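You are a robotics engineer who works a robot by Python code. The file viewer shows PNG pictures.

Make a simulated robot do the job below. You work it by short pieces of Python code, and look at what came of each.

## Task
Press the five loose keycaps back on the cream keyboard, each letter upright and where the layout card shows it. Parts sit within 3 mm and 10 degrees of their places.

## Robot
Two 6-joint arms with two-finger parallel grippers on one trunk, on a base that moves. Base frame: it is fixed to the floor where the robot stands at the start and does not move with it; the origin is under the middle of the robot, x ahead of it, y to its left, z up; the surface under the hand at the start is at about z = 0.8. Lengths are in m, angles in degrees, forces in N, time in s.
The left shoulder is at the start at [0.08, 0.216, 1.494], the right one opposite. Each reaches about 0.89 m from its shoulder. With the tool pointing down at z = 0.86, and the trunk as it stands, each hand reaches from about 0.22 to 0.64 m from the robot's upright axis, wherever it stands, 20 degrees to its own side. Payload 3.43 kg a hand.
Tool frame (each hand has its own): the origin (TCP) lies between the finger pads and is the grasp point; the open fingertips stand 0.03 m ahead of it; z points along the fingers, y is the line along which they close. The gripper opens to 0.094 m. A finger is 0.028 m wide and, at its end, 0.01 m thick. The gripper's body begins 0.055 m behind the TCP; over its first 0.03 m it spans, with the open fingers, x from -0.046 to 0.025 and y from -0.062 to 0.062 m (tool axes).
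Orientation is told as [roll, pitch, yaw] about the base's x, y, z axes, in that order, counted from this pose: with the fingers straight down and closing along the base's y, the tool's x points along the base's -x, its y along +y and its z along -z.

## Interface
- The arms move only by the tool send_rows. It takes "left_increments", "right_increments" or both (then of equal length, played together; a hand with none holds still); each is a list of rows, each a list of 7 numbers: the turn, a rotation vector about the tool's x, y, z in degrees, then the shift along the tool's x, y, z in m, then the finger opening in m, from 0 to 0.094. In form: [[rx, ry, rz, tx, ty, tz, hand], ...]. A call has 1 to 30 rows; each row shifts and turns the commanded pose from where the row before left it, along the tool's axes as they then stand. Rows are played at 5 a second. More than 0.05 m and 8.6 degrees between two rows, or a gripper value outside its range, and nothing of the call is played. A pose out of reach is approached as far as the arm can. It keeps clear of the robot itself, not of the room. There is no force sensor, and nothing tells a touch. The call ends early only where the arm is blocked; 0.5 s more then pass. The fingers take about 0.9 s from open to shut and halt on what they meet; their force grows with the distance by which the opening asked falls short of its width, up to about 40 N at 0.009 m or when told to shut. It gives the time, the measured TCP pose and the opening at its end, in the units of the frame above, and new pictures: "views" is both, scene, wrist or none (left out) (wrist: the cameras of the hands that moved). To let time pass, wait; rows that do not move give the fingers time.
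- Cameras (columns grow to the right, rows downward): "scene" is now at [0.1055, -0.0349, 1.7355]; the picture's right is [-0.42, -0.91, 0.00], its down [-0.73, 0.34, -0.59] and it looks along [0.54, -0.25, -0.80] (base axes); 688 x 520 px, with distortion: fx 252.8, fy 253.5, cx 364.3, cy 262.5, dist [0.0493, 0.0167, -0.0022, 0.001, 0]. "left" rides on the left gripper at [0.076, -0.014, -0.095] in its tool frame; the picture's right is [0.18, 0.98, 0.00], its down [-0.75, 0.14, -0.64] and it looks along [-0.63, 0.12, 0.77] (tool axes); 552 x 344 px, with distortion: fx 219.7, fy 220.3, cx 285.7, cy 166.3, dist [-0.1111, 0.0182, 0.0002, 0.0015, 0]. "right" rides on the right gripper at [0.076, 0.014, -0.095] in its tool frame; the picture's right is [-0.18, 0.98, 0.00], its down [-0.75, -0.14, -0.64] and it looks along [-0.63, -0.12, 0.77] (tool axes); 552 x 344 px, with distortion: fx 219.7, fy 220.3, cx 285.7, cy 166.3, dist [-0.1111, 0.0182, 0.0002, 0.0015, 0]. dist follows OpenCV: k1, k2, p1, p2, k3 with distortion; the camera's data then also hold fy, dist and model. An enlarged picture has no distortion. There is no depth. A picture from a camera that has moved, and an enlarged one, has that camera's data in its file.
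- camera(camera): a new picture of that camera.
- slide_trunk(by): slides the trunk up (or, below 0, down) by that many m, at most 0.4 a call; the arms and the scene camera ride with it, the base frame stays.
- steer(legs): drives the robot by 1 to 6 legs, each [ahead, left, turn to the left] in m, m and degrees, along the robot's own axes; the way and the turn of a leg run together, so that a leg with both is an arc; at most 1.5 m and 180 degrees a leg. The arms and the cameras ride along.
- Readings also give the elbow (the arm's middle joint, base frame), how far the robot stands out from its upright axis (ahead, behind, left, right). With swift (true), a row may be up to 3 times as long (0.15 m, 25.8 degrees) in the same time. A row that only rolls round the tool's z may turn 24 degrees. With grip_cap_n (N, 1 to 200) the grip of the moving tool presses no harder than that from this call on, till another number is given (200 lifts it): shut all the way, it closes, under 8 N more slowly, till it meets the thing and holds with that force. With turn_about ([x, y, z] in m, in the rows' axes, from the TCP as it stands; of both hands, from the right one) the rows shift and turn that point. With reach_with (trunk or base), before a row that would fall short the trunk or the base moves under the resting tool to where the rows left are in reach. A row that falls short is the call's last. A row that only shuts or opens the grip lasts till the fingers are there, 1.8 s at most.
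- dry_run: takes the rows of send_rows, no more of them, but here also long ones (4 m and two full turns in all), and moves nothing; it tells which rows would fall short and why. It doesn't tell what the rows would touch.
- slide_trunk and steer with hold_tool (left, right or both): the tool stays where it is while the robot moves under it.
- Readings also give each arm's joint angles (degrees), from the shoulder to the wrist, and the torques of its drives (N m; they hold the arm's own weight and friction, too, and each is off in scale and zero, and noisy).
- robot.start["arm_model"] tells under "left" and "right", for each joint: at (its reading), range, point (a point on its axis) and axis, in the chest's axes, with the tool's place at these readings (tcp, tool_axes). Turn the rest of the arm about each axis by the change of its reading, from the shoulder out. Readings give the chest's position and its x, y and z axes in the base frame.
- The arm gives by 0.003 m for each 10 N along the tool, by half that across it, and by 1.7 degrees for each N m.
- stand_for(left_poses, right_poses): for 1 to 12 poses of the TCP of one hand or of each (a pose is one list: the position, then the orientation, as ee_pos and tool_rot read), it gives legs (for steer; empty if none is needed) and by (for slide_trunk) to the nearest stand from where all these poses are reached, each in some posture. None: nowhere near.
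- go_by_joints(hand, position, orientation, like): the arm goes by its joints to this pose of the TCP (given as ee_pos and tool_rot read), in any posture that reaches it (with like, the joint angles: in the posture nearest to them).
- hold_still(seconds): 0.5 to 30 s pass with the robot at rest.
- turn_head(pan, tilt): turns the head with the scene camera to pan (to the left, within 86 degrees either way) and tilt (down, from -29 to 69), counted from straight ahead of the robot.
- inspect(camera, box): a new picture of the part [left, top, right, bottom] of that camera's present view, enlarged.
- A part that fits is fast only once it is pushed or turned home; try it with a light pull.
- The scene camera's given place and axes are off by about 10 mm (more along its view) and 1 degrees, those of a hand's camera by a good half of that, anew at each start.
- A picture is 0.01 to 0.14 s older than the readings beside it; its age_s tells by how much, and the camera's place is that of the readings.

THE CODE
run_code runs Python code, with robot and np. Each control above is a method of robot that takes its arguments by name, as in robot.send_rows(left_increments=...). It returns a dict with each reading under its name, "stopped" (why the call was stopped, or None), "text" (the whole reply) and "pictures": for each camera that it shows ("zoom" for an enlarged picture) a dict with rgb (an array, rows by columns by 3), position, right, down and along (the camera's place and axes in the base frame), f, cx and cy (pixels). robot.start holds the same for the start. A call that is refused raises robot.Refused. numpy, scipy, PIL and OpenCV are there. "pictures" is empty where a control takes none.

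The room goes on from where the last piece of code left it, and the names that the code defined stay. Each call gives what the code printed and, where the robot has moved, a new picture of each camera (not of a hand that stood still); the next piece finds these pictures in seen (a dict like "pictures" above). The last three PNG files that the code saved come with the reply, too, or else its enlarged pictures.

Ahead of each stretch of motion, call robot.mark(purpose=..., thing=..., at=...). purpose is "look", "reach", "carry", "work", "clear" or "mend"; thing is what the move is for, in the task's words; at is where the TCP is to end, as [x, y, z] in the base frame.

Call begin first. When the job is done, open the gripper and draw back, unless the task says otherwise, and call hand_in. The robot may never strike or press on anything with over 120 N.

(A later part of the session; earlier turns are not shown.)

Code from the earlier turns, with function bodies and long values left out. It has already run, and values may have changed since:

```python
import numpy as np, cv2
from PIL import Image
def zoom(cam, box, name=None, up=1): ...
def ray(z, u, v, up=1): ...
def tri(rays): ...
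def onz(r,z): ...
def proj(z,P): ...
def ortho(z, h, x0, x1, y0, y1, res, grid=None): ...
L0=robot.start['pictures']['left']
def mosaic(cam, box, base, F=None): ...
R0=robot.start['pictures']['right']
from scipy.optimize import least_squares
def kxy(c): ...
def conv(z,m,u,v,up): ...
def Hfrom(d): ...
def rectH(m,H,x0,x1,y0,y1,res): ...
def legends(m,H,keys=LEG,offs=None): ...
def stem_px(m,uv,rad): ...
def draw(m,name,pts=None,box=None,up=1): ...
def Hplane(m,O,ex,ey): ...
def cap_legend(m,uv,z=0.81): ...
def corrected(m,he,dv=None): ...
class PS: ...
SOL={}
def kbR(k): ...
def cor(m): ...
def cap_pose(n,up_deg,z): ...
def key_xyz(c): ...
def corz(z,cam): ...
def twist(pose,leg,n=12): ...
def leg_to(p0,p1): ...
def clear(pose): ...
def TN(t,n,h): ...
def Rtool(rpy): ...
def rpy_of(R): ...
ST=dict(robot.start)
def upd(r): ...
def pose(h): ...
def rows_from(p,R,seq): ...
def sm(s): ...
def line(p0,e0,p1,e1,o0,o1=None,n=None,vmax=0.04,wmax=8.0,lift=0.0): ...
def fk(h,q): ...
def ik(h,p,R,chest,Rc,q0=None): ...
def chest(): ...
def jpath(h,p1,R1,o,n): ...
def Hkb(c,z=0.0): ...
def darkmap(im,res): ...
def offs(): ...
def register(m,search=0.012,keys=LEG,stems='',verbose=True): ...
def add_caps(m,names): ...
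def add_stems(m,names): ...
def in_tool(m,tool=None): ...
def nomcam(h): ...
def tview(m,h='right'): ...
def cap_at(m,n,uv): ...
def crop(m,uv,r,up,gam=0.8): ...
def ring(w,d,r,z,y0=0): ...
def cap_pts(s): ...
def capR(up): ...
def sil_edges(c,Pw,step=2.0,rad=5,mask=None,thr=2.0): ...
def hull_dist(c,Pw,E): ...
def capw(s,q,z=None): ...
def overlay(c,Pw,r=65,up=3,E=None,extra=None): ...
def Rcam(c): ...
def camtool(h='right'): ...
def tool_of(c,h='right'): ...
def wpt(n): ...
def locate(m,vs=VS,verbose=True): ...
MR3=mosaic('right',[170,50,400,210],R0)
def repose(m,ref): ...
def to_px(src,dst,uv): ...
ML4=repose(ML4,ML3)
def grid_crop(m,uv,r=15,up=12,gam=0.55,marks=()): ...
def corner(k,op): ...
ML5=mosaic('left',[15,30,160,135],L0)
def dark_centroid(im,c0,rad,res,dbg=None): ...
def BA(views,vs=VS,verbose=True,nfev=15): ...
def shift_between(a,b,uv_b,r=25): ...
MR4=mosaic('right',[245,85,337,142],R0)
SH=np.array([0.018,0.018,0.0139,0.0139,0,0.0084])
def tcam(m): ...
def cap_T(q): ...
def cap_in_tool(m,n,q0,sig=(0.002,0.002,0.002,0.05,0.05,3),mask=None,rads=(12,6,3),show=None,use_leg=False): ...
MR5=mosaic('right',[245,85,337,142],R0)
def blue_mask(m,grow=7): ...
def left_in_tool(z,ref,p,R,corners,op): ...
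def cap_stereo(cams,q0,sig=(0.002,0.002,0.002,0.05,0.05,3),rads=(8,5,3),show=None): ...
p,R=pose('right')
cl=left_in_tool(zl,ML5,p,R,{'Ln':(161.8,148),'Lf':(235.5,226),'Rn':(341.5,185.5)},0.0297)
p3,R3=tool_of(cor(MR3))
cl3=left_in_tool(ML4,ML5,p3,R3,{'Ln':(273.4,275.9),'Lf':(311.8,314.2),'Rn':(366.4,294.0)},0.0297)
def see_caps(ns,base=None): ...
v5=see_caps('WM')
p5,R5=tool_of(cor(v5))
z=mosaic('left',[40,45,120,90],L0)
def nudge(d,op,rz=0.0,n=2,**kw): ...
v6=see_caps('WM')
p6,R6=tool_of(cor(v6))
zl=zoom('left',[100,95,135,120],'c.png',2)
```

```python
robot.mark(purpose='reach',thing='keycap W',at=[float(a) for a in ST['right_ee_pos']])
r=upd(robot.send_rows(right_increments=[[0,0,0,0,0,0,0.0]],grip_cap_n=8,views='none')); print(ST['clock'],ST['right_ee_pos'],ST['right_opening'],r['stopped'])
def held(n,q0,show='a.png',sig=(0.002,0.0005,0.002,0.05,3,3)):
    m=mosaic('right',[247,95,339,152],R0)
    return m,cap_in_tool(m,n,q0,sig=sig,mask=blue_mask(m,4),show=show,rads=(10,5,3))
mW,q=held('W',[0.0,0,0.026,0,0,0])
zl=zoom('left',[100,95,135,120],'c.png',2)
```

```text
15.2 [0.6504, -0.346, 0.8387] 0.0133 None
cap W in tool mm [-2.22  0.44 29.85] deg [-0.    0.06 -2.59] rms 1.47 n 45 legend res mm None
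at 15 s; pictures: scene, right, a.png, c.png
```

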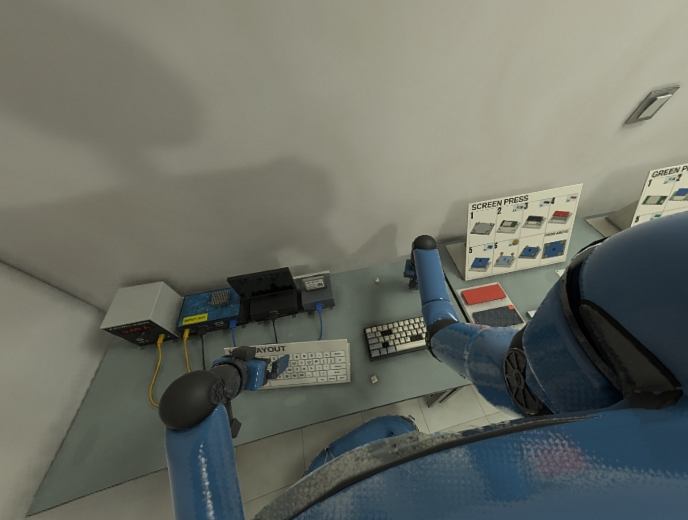

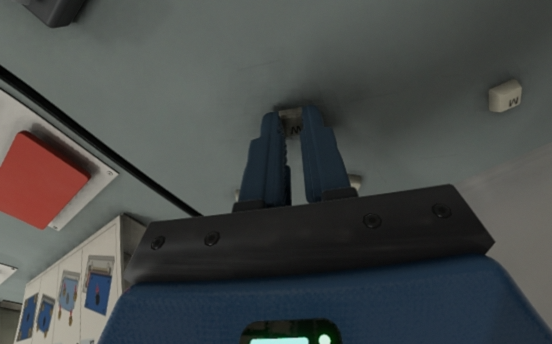

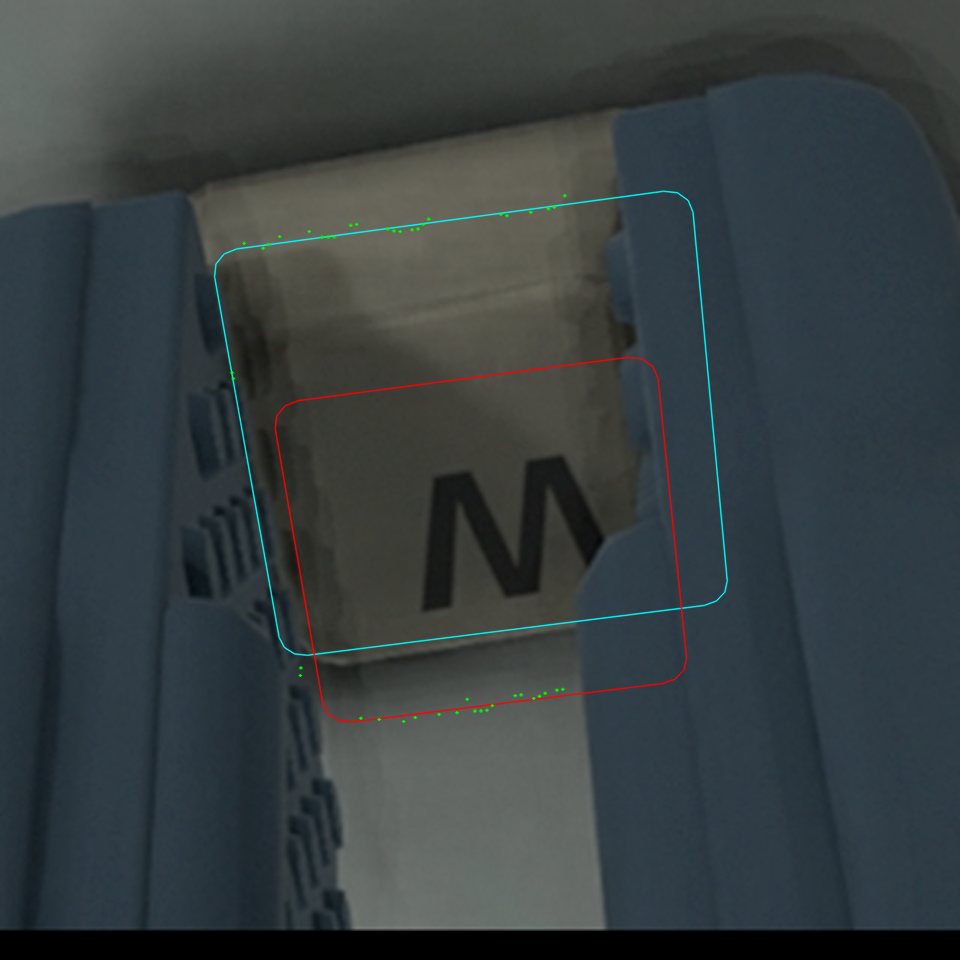

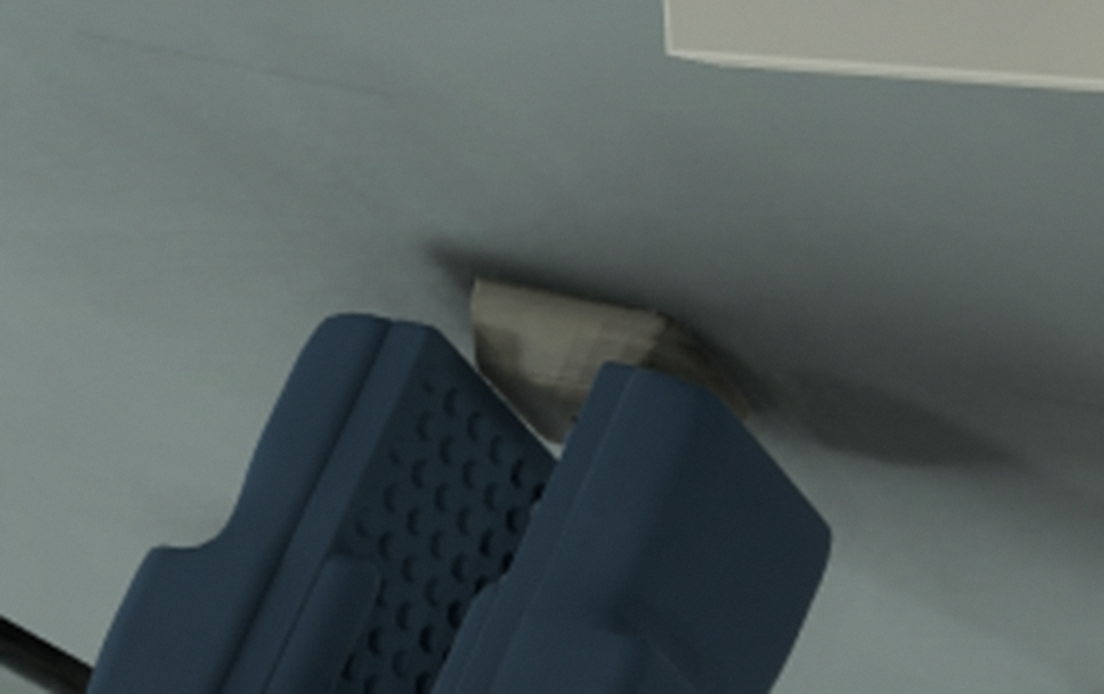

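```python
print(r['text'])
def cap_stereo(cams,q0,sig=(0.002,0.002,0.002,0.05,0.05,3),rads=(8,5,3),show=None,grow=4):
    q=np.array(q0,float); q0=q.copy(); sig=np.array(sig); pts=lambda q:cap_pts(SH)@cap_T(q)[1].T+cap_T(q)[0]
    ms=[blue_mask(c,grow) for c in cams]
    for rad in rads:
        Es=[sil_edges(c,pts(q),rad=rad,mask=k,thr=1.0) for c,k in zip(cams,ms)]
        f=lambda d:np.r_[np.concatenate([hull_dist(c,pts(q0+d*sig),E) for c,E in zip(cams,Es) if len(E)])/2.0,d]
        r=least_squares(f,(q-q0)/sig,loss='soft_l1',f_scale=0.5); q=q0+r.x*sig
    print('stereo cap in tool mm',np.round(q[:3]*1000,2),'deg',np.round(q[3:],2),[len(E) for E in Es],'rms %.2f'%np.sqrt(np.mean((2*r.fun[:-6])**2)))
    if show: Image.fromarray(np.hstack([overlay(c,pts(q),130,3,E) for c,E in zip(cams,Es)])).save(show)
    return q
p,R=pose('right'); zl['cam']='left'
cl=left_in_tool(zl,ML5,p,R,{'Ln':(217.5,163),'Rn':(302,180.5)},0.0136)
q=cap_stereo([tcam(mW),cl],[0.0002,0.0,0.0295,0,0,0],show='a.png')
```

```text
clock: 15.2
left_ee_pos: [1.0576, 0.0281, 1.0402]
left_tool_rot: [0.2, -30.0, -92.6]
left_opening: 0.0943
left_joint angles: [-11.3, -15.1, 0.0, 142.4, 10.2, -98.7, -16.6]
left_joint torques: [0.03, 2.9, -0.46, 7.08, 0.21, 0.46, 0.01]
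left_elbow: [0.9791, 0.3913, 1.0543]
right_ee_pos: [0.6504, -0.346, 0.8387]
right_tool_rot: [-0.1, -0.2, -97.6]
right_opening: 0.0133
right_joint angles: [25.6, 19.3, 0.0, 69.9, -0.1, -89.0, 11.3]
right_joint torques: [-0.17, 14.22, 0.17, 4.98, 0.06, -0.04, -0.13]
right_elbow: [0.6323, -0.0315, 1.0837]
right joints allow a turn about the tool's z of: [160.0, -180.0]
trunk travel left (down, up): [-0.746, 0.094]
robot x, y, heading: [0.7679, 0.3015, -60.8]
stands out: [0.556, 0.392, 0.372, 0.473]
chest position: [0.7682, 0.3003, 1.4132]
chest axes: [[0.4912, -0.871, 0.0004], [0.871, 0.4912, -0.0004], [0.0001, 0.0006, 1.0]]
head pan, tilt: [-24.9, 53.5]
left cam shift [ 1.13 -0.05  0.24] res [-1.5  0.1  1.5 -0.1]
stereo cap in tool mm [ 0.92  0.06 29.81] deg [0.   0.   0.66] [109, 92] rms 1.13
at 15 s; pictures: a.png
```

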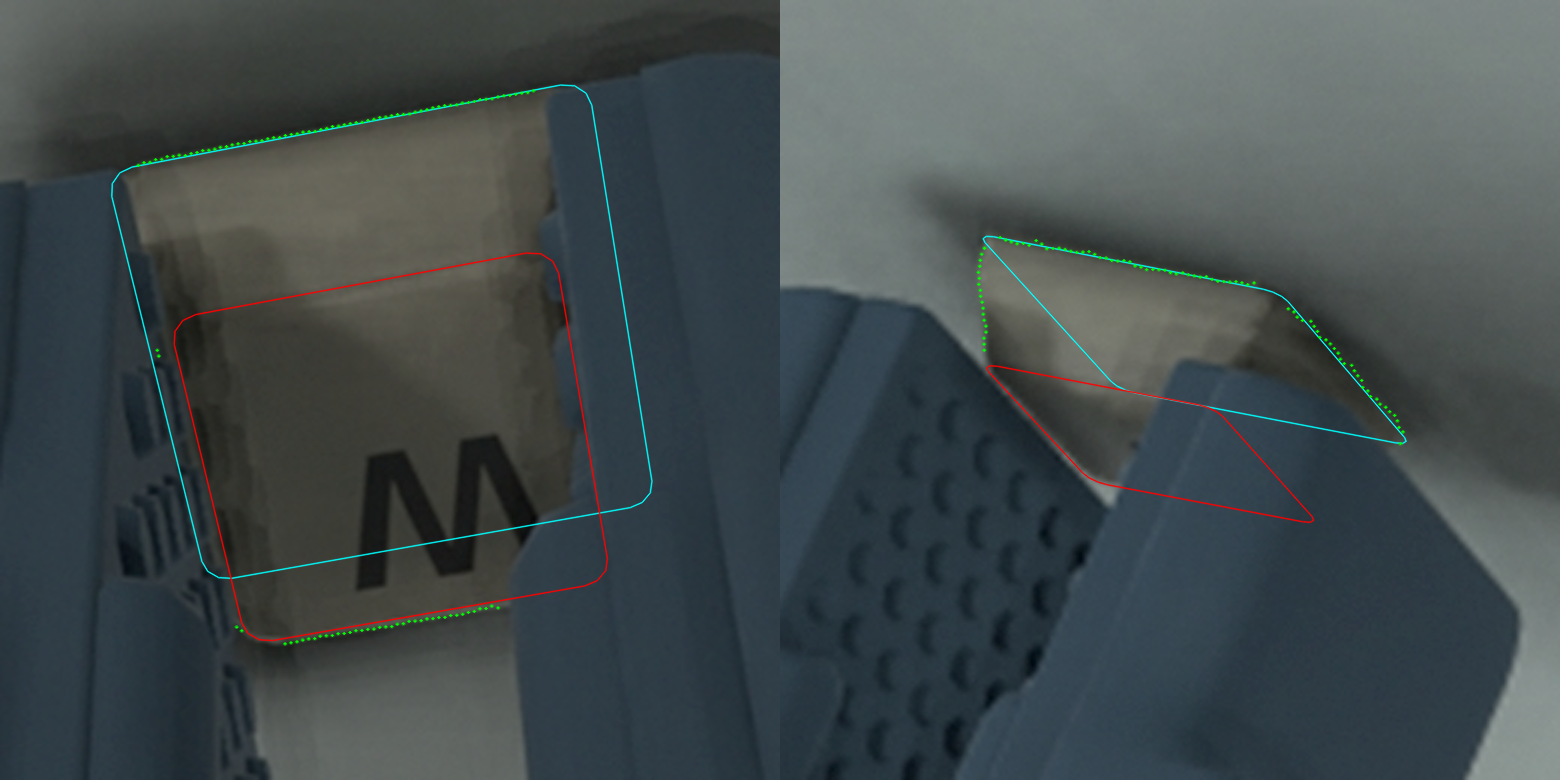

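```python
robot.mark(purpose='mend',thing='keycap W',at=[0.6492,-0.3467,0.8355])
r=upd(robot.send_rows(right_increments=[[0,0,0,0,0,0,0.021],[0,0,0,0,0,0.0007,0.021]],views='none')); print(ST['clock'],ST['right_ee_pos'],ST['right_opening'],ST['right_joint torques'],r['stopped'])
m1=mosaic('right',[247,95,339,152],R0)
zl=zoom('left',[100,95,135,120],'c.png',2)
q=cap_in_tool(m1,'W',[0.0004,0,0.0255,0,0,0],mask=blue_mask(m1,3),show='a.png')
```

```text
16.3 [0.6505, -0.3466, 0.8349] 0.0211 [0.01, 18.15, 0.04, 6.32, 0.05, 0.02, -0.14] None
cap W in tool mm [ 1.02  0.18 24.95] deg [-0.  -0.   0.1] rms 0.47 n 267 legend res mm [ 0.17 -0.17]
at 16 s; pictures: scene, right, c.png, a.png
```

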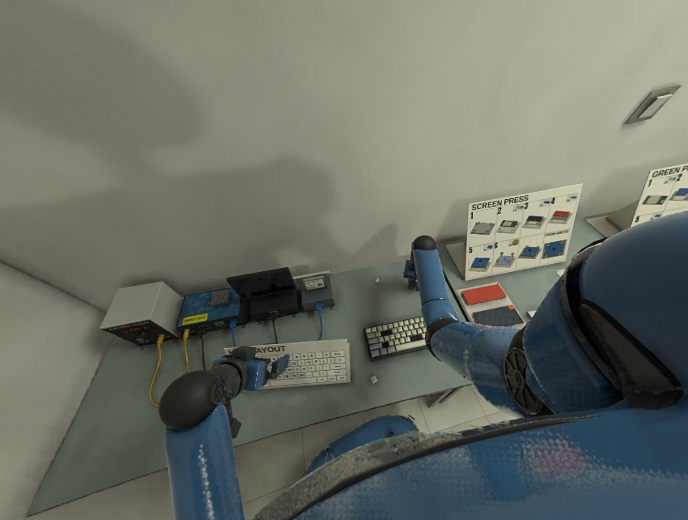

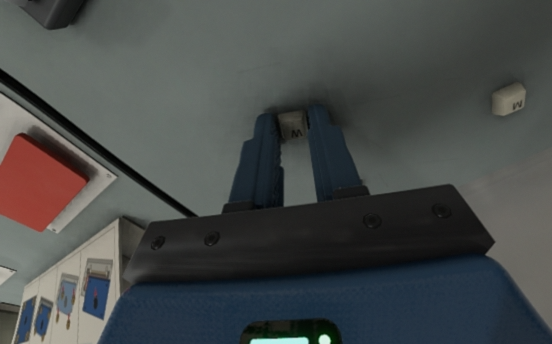

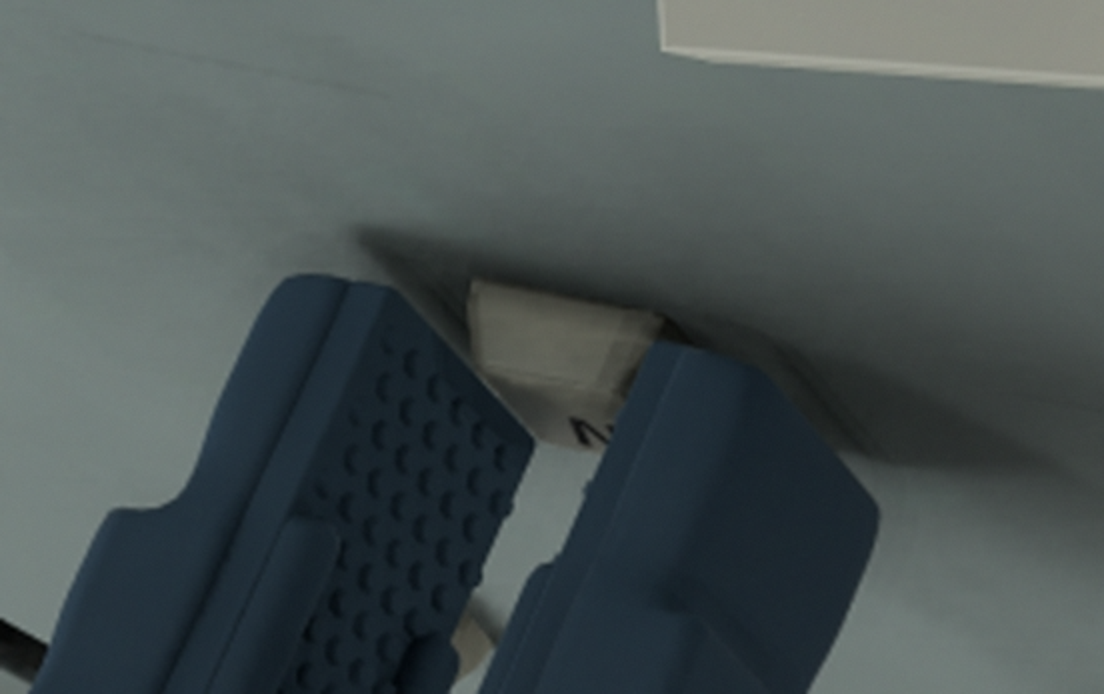

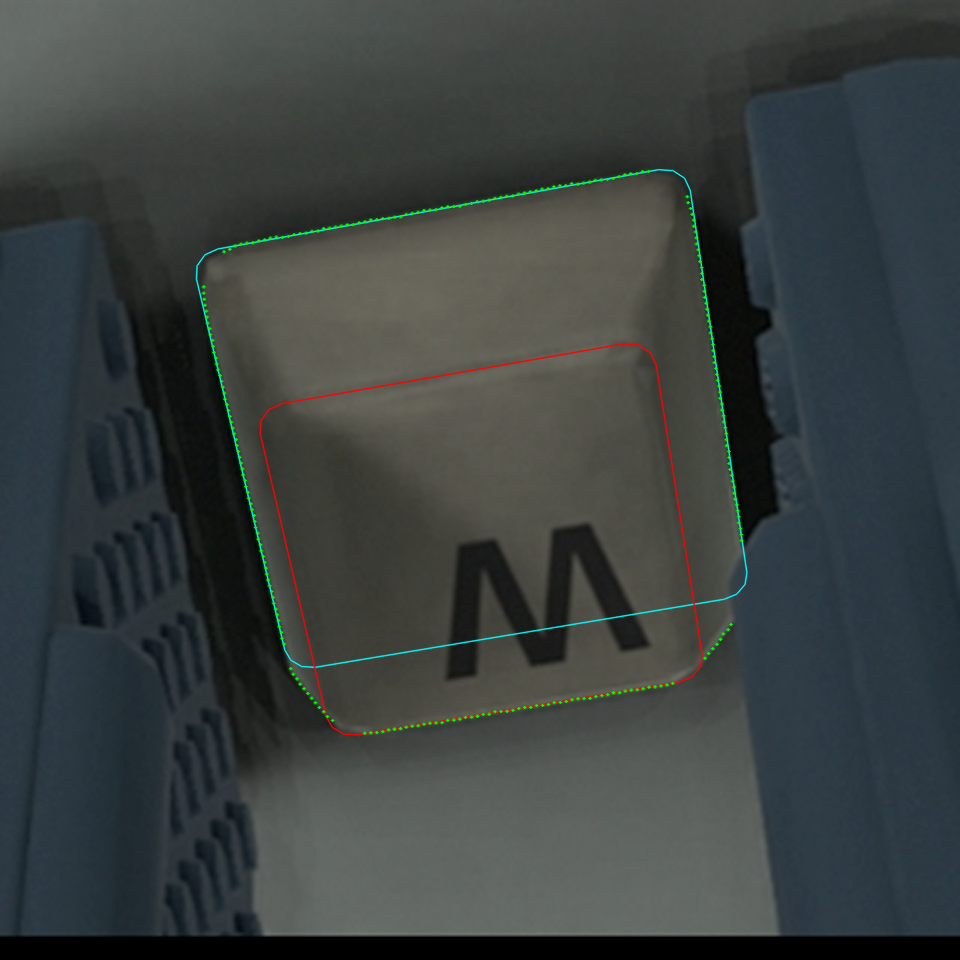

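```python
r=upd(robot.send_rows(right_increments=[[0,0,0,0,0,0,0.0]],grip_cap_n=3,views='none')); print(ST['clock'],ST['right_ee_pos'],ST['right_opening'],ST['right_joint torques'],r['stopped'])
m2=mosaic('right',[247,95,339,152],R0)
zl=zoom('left',[100,95,135,120],'c.png',2)
Image.fromarray(np.hstack([crop(m1,(280,175),160,2),crop(m2,(280,175),160,2)])).save('a.png')
```

```text
17.3 [0.6505, -0.347, 0.836] 0.015 [-0.23, 15.52, 0.03, 5.68, 0.11, -0.05, -0.13] None
at 17 s; pictures: scene, right, c.png, a.png
```

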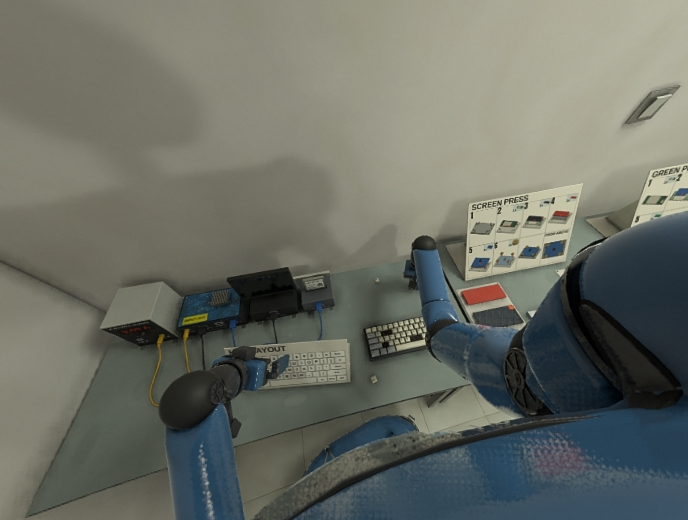

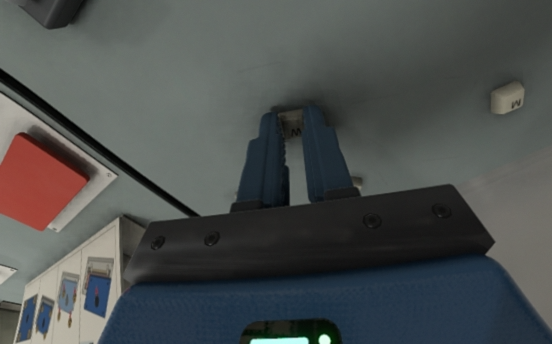

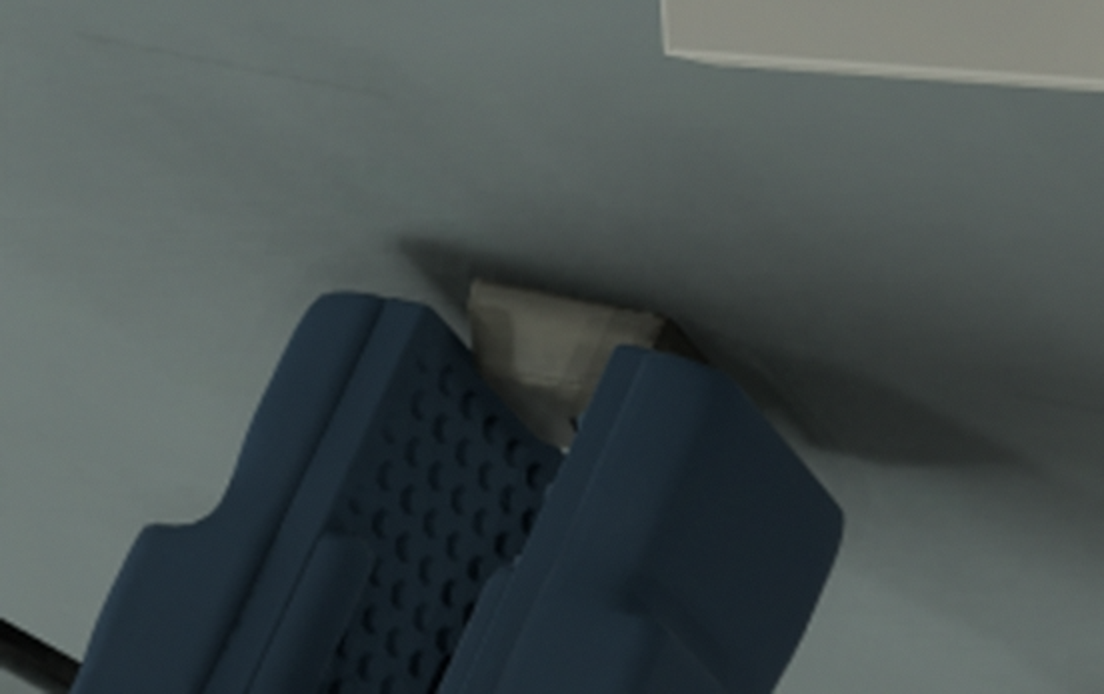

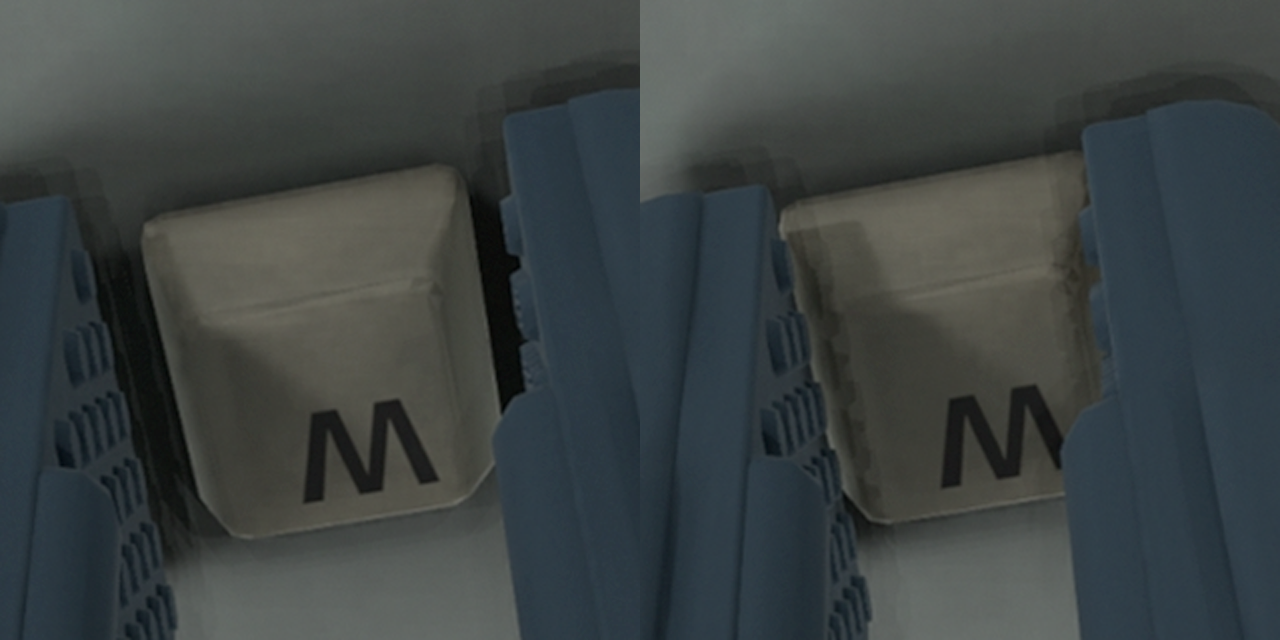

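```python
robot.mark(purpose='carry',thing='keycap W',at=[0.6492,-0.3467,0.841])
nudge([0,0,-0.006],0.0,n=3)
m3=mosaic('right',[247,95,339,152],R0)
zl=zoom('left',[100,95,135,120],'c.png',2)
Image.fromarray(np.hstack([crop(m2,(280,175),160,2),crop(m3,(280,175),160,2)])).save('a.png')
print(shift_between(m3,m2,(270,215),25),shift_between(m3,m2,(270,130),35))
```

```text
t 18.9 [0.6509, -0.3477, 0.84] [-0.1, -0.1, -97.6] 0.01 [-0.05, 18.07, 0.1, 6.55, 0.04, -0.06, -0.11] None
Traceback (most recent call last):
  File "code45", line 7, in <module>
    print(shift_between(m3,m2,(270,215),25),shift_between(m3,m2,(270,130),35))
          ~~~~~~~~~~~~~^^^^^^^^^^^^^^^^^^^^
  File "code35", line 7, in shift_between
    cc,W=cv2.findTransformECC(g(pb),g(pa),np.eye(2,3,dtype=np.float32),cv2.MOTION_TRANSLATION,(3,50,1e-5))
         ~~~~~~~~~~~~~~~~~~~~^^^^^^^^^^^^^^^^^^^^^^^^^^^^^^^^^^^^^^^^^^^^^^^^^^^^^^^^^^^^^^^^^^^^^^^^^^^^^
cv2.error: OpenCV(4.12.0) /io/opencv/modules/video/src/ecc.cpp:589: error: (-7:Iterations do not converge) The algorithm stopped before its convergence. The correlation is going to be minimized. Images may be uncorrelated or non-overlapped in function 'findTransformECC'
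at 19 s; pictures: scene, right, c.png, a.png
```

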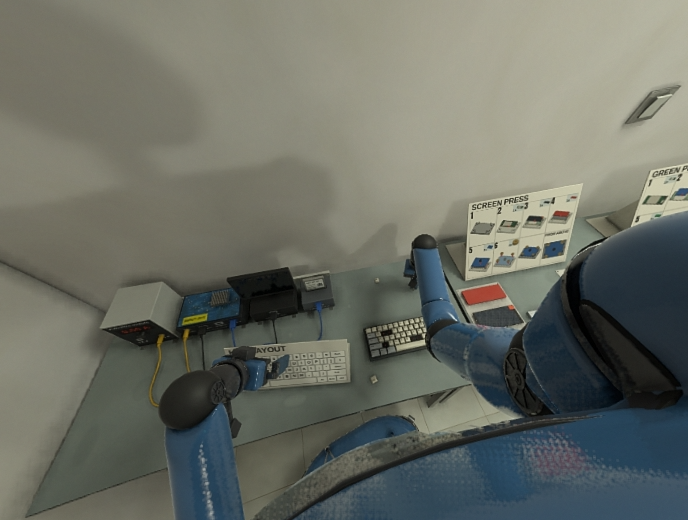

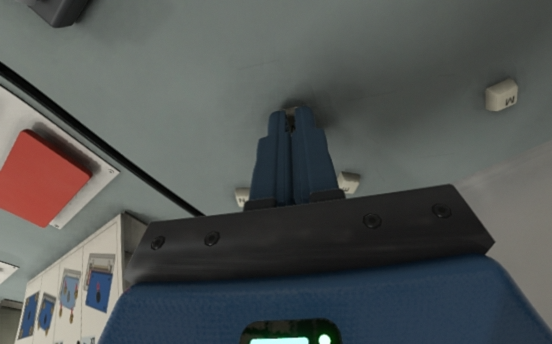

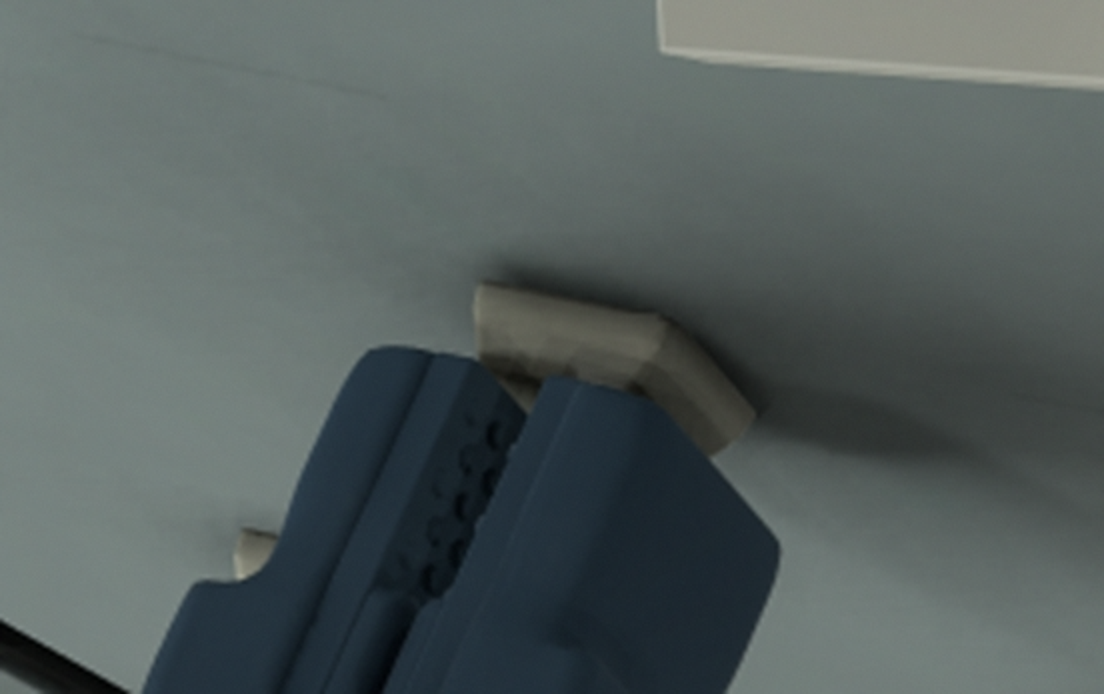

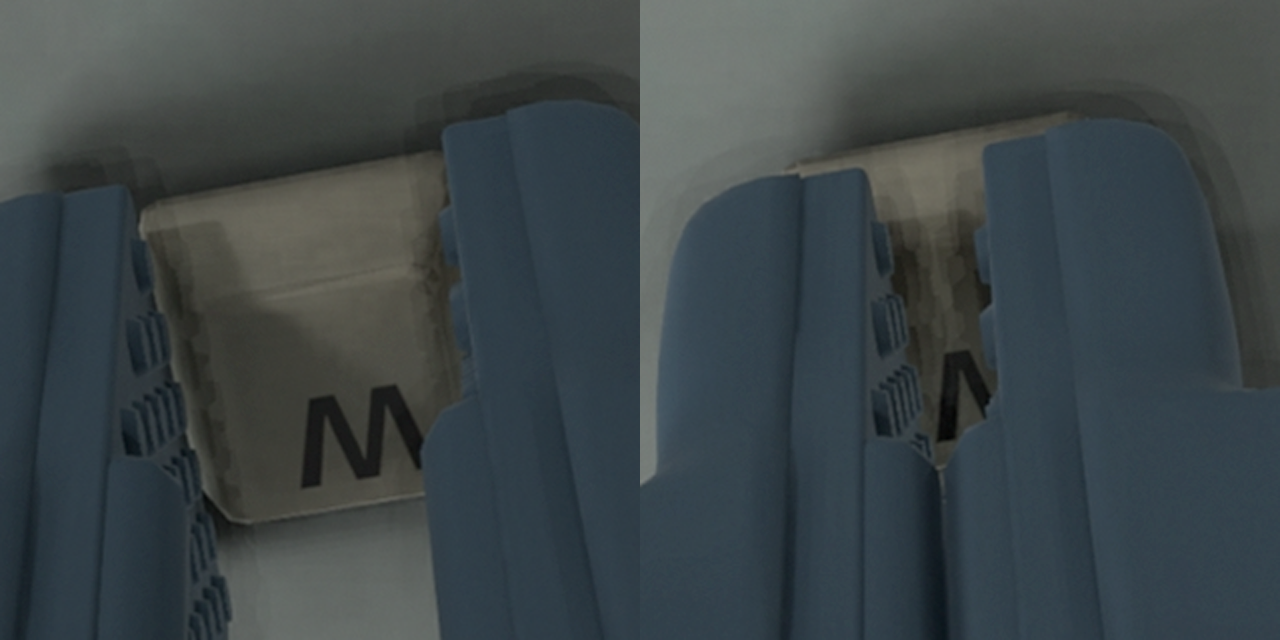

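```python
robot.mark(purpose='mend',thing='keycap W',at=[0.6492,-0.3467,0.832])
rows=[[0,0,0,0,0,0,0.024]]+[[0,0,0,0.0001,0,z,0.024] for z in (0.003,0.004,0.0027)]
r=upd(robot.send_rows(right_increments=rows,views='none')); print(ST['clock'],ST['right_ee_pos'],ST['right_opening'],ST['right_joint torques'],r['stopped'])
m4=mosaic('right',[247,95,339,152],R0)
zl=zoom('left',[100,95,135,120],'c.png',2)
q=cap_in_tool(m4,'W',[0.0008,0,0.0215,0,0,0],mask=blue_mask(m4,3),show='a.png')
zz=zoom('right',[485,75,535,120],'b.png',2)
```

```text
21.0 [0.6515, -0.3467, 0.832] 0.0237 [-0.11, 17.98, 0.16, 6.39, 0.05, -0.03, -0.14] None
cap W in tool mm [ 1.43 -0.08 20.68] deg [-0.   -0.   -0.12] rms 0.56 n 284 legend res mm [ 0.12 -0.2 ]
at 21 s; pictures: scene, right, c.png, a.png, b.png
```

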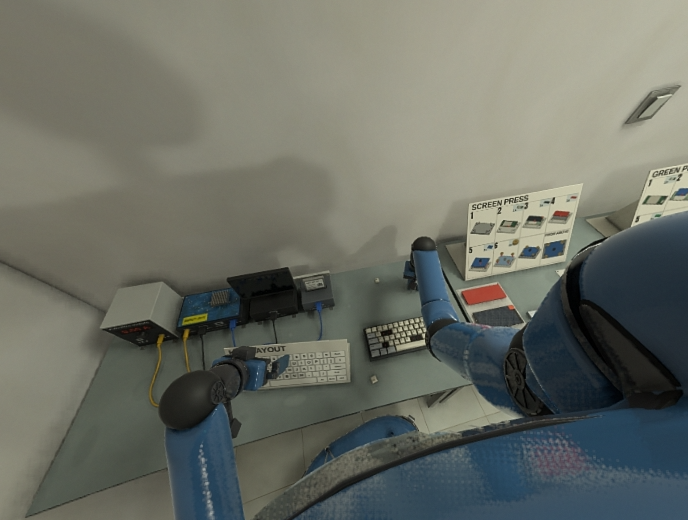

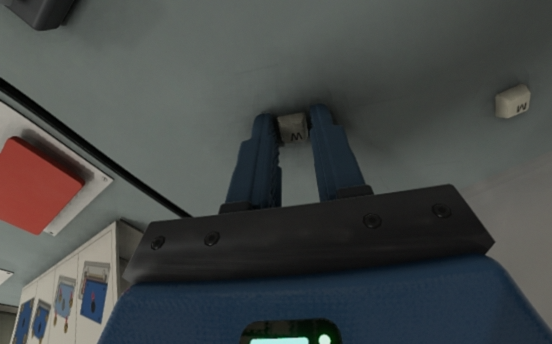

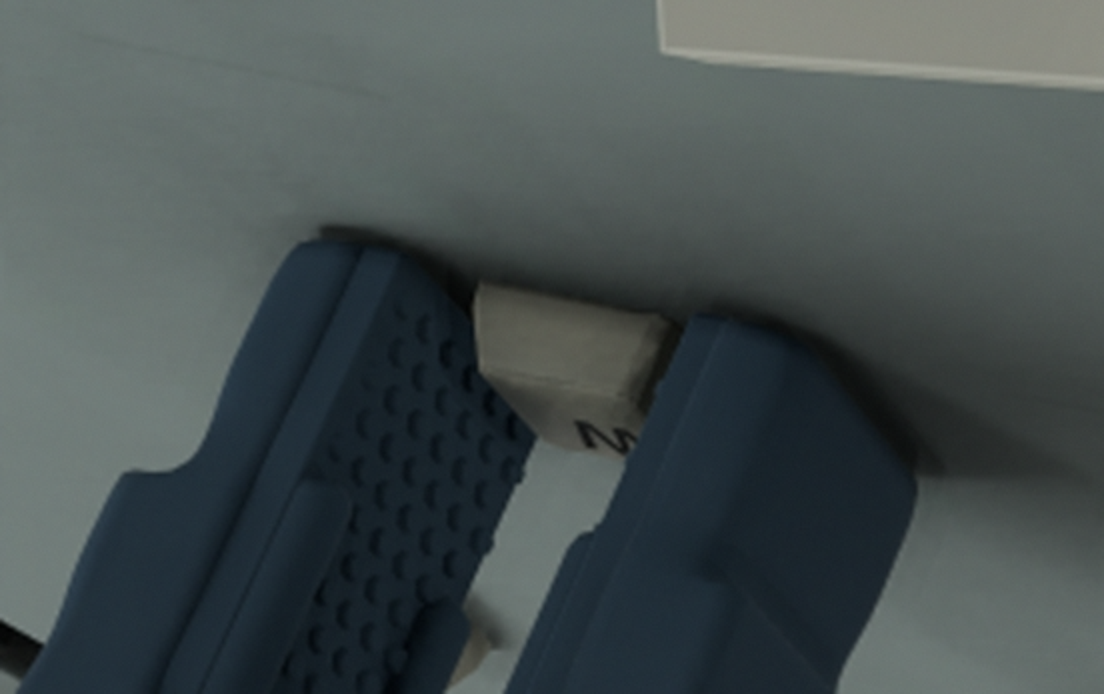

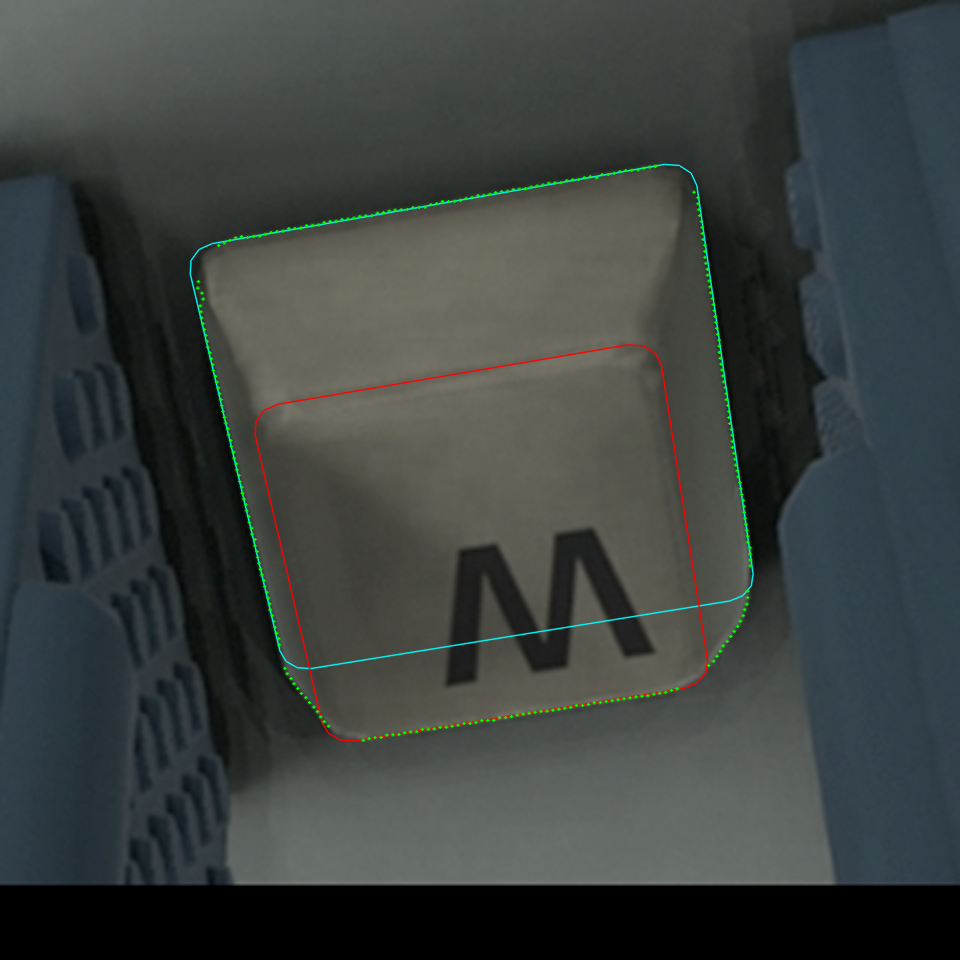

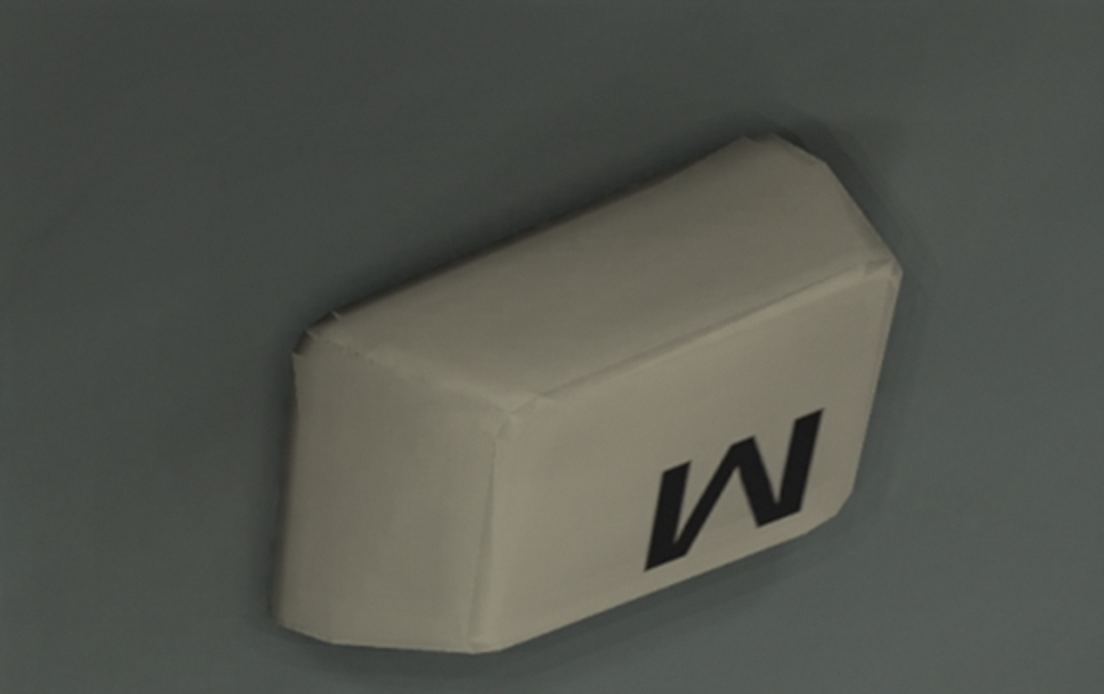

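```python
r=upd(robot.send_rows(right_increments=[[0,0,0,0,0,0,0.0]],grip_cap_n=5,views='none')); print(ST['clock'],ST['right_ee_pos'],ST['right_opening'],ST['right_joint torques'],r['stopped'])
m5=mosaic('right',[247,95,339,152],R0)
zl=zoom('left',[100,95,135,120],'c.png',2)
Image.fromarray(np.hstack([crop(m4,(280,175),160,2),crop(m5,(280,175),160,2)])).save('a.png')
print(shift_between(m5,m4,(285,230),25))
```

```text
22.4 [0.6506, -0.3467, 0.8311] 0.0173 [-0.19, 17.01, 0.05, 6.22, 0.1, -0.05, -0.14] None
(array([2.83, 2.13], dtype=float32), 0.939)
at 22 s; pictures: scene, right, c.png, a.png
```

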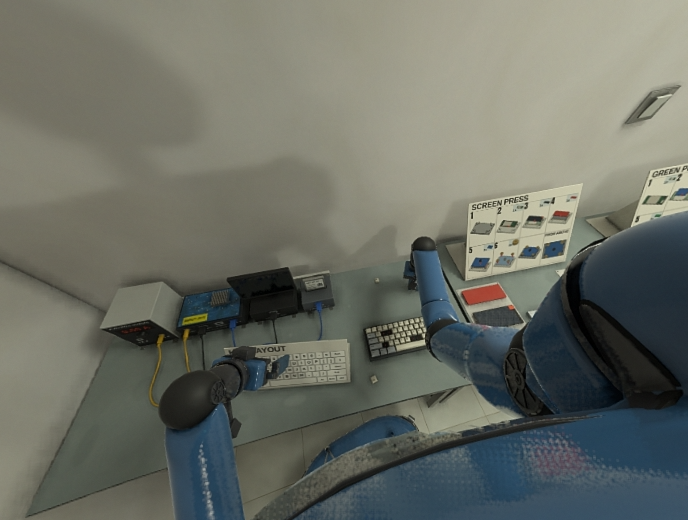

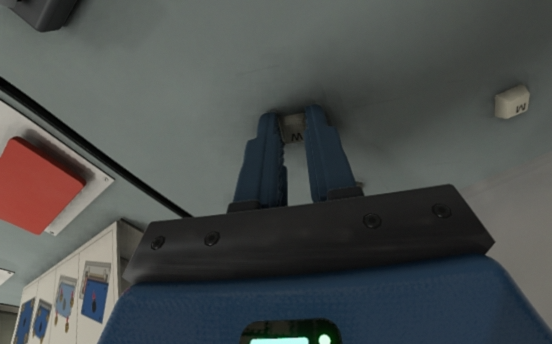

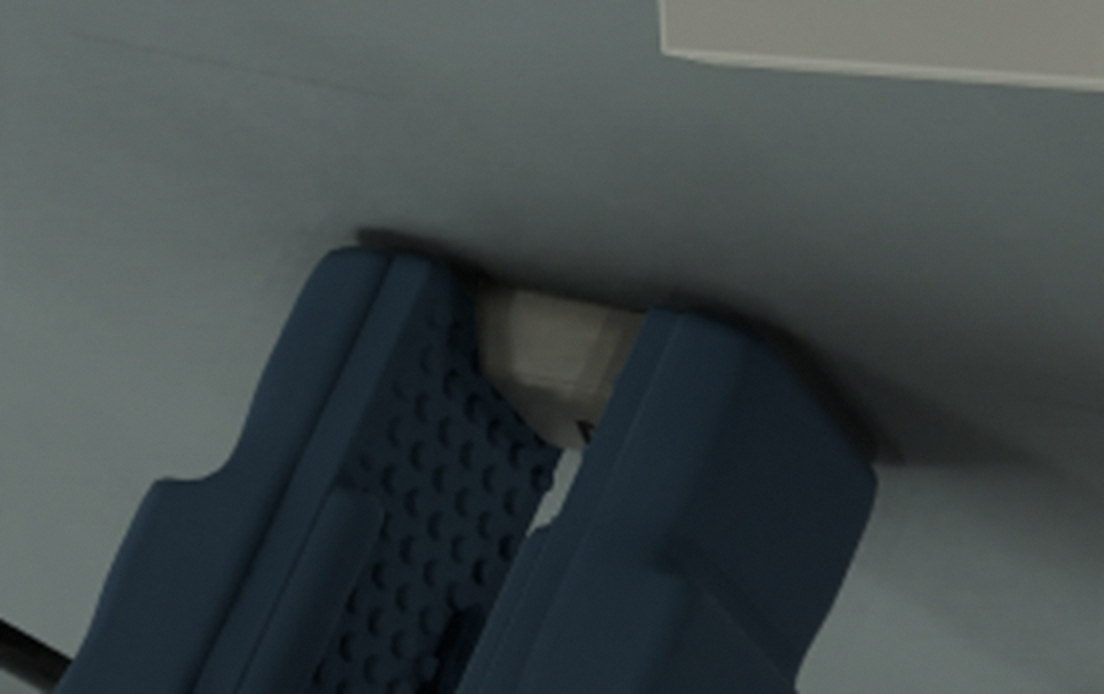

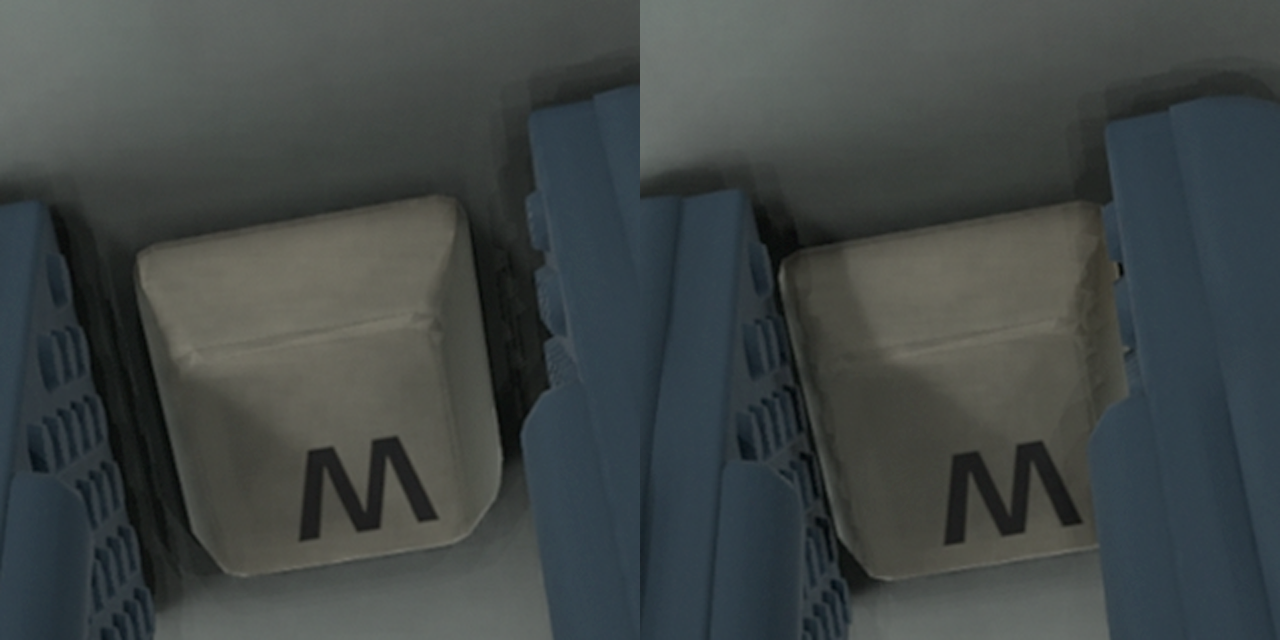

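```python
robot.mark(purpose='carry',thing='keycap W',at=[0.650,-0.3467,0.842])
nudge([0,0,-0.010],0.0,n=3)
m6=mosaic('right',[247,95,339,152],R0)
zl=zoom('left',[100,95,135,120],'c.png',2)
Image.fromarray(np.hstack([crop(m5,(280,175),160,2),crop(m6,(280,175),160,2)])).save('a.png')
try: print(shift_between(m6,m5,(285,230),25))
except Exception as e: print('no match')
```

```text
t 23.7 [0.6492, -0.3466, 0.8413] [-0.1, -0.1, -97.7] 0.0142 [-0.08, 17.95, 0.06, 6.16, 0.04, -0.08, -0.13] None
no match
at 25 s; pictures: scene, right, c.png, a.png
```

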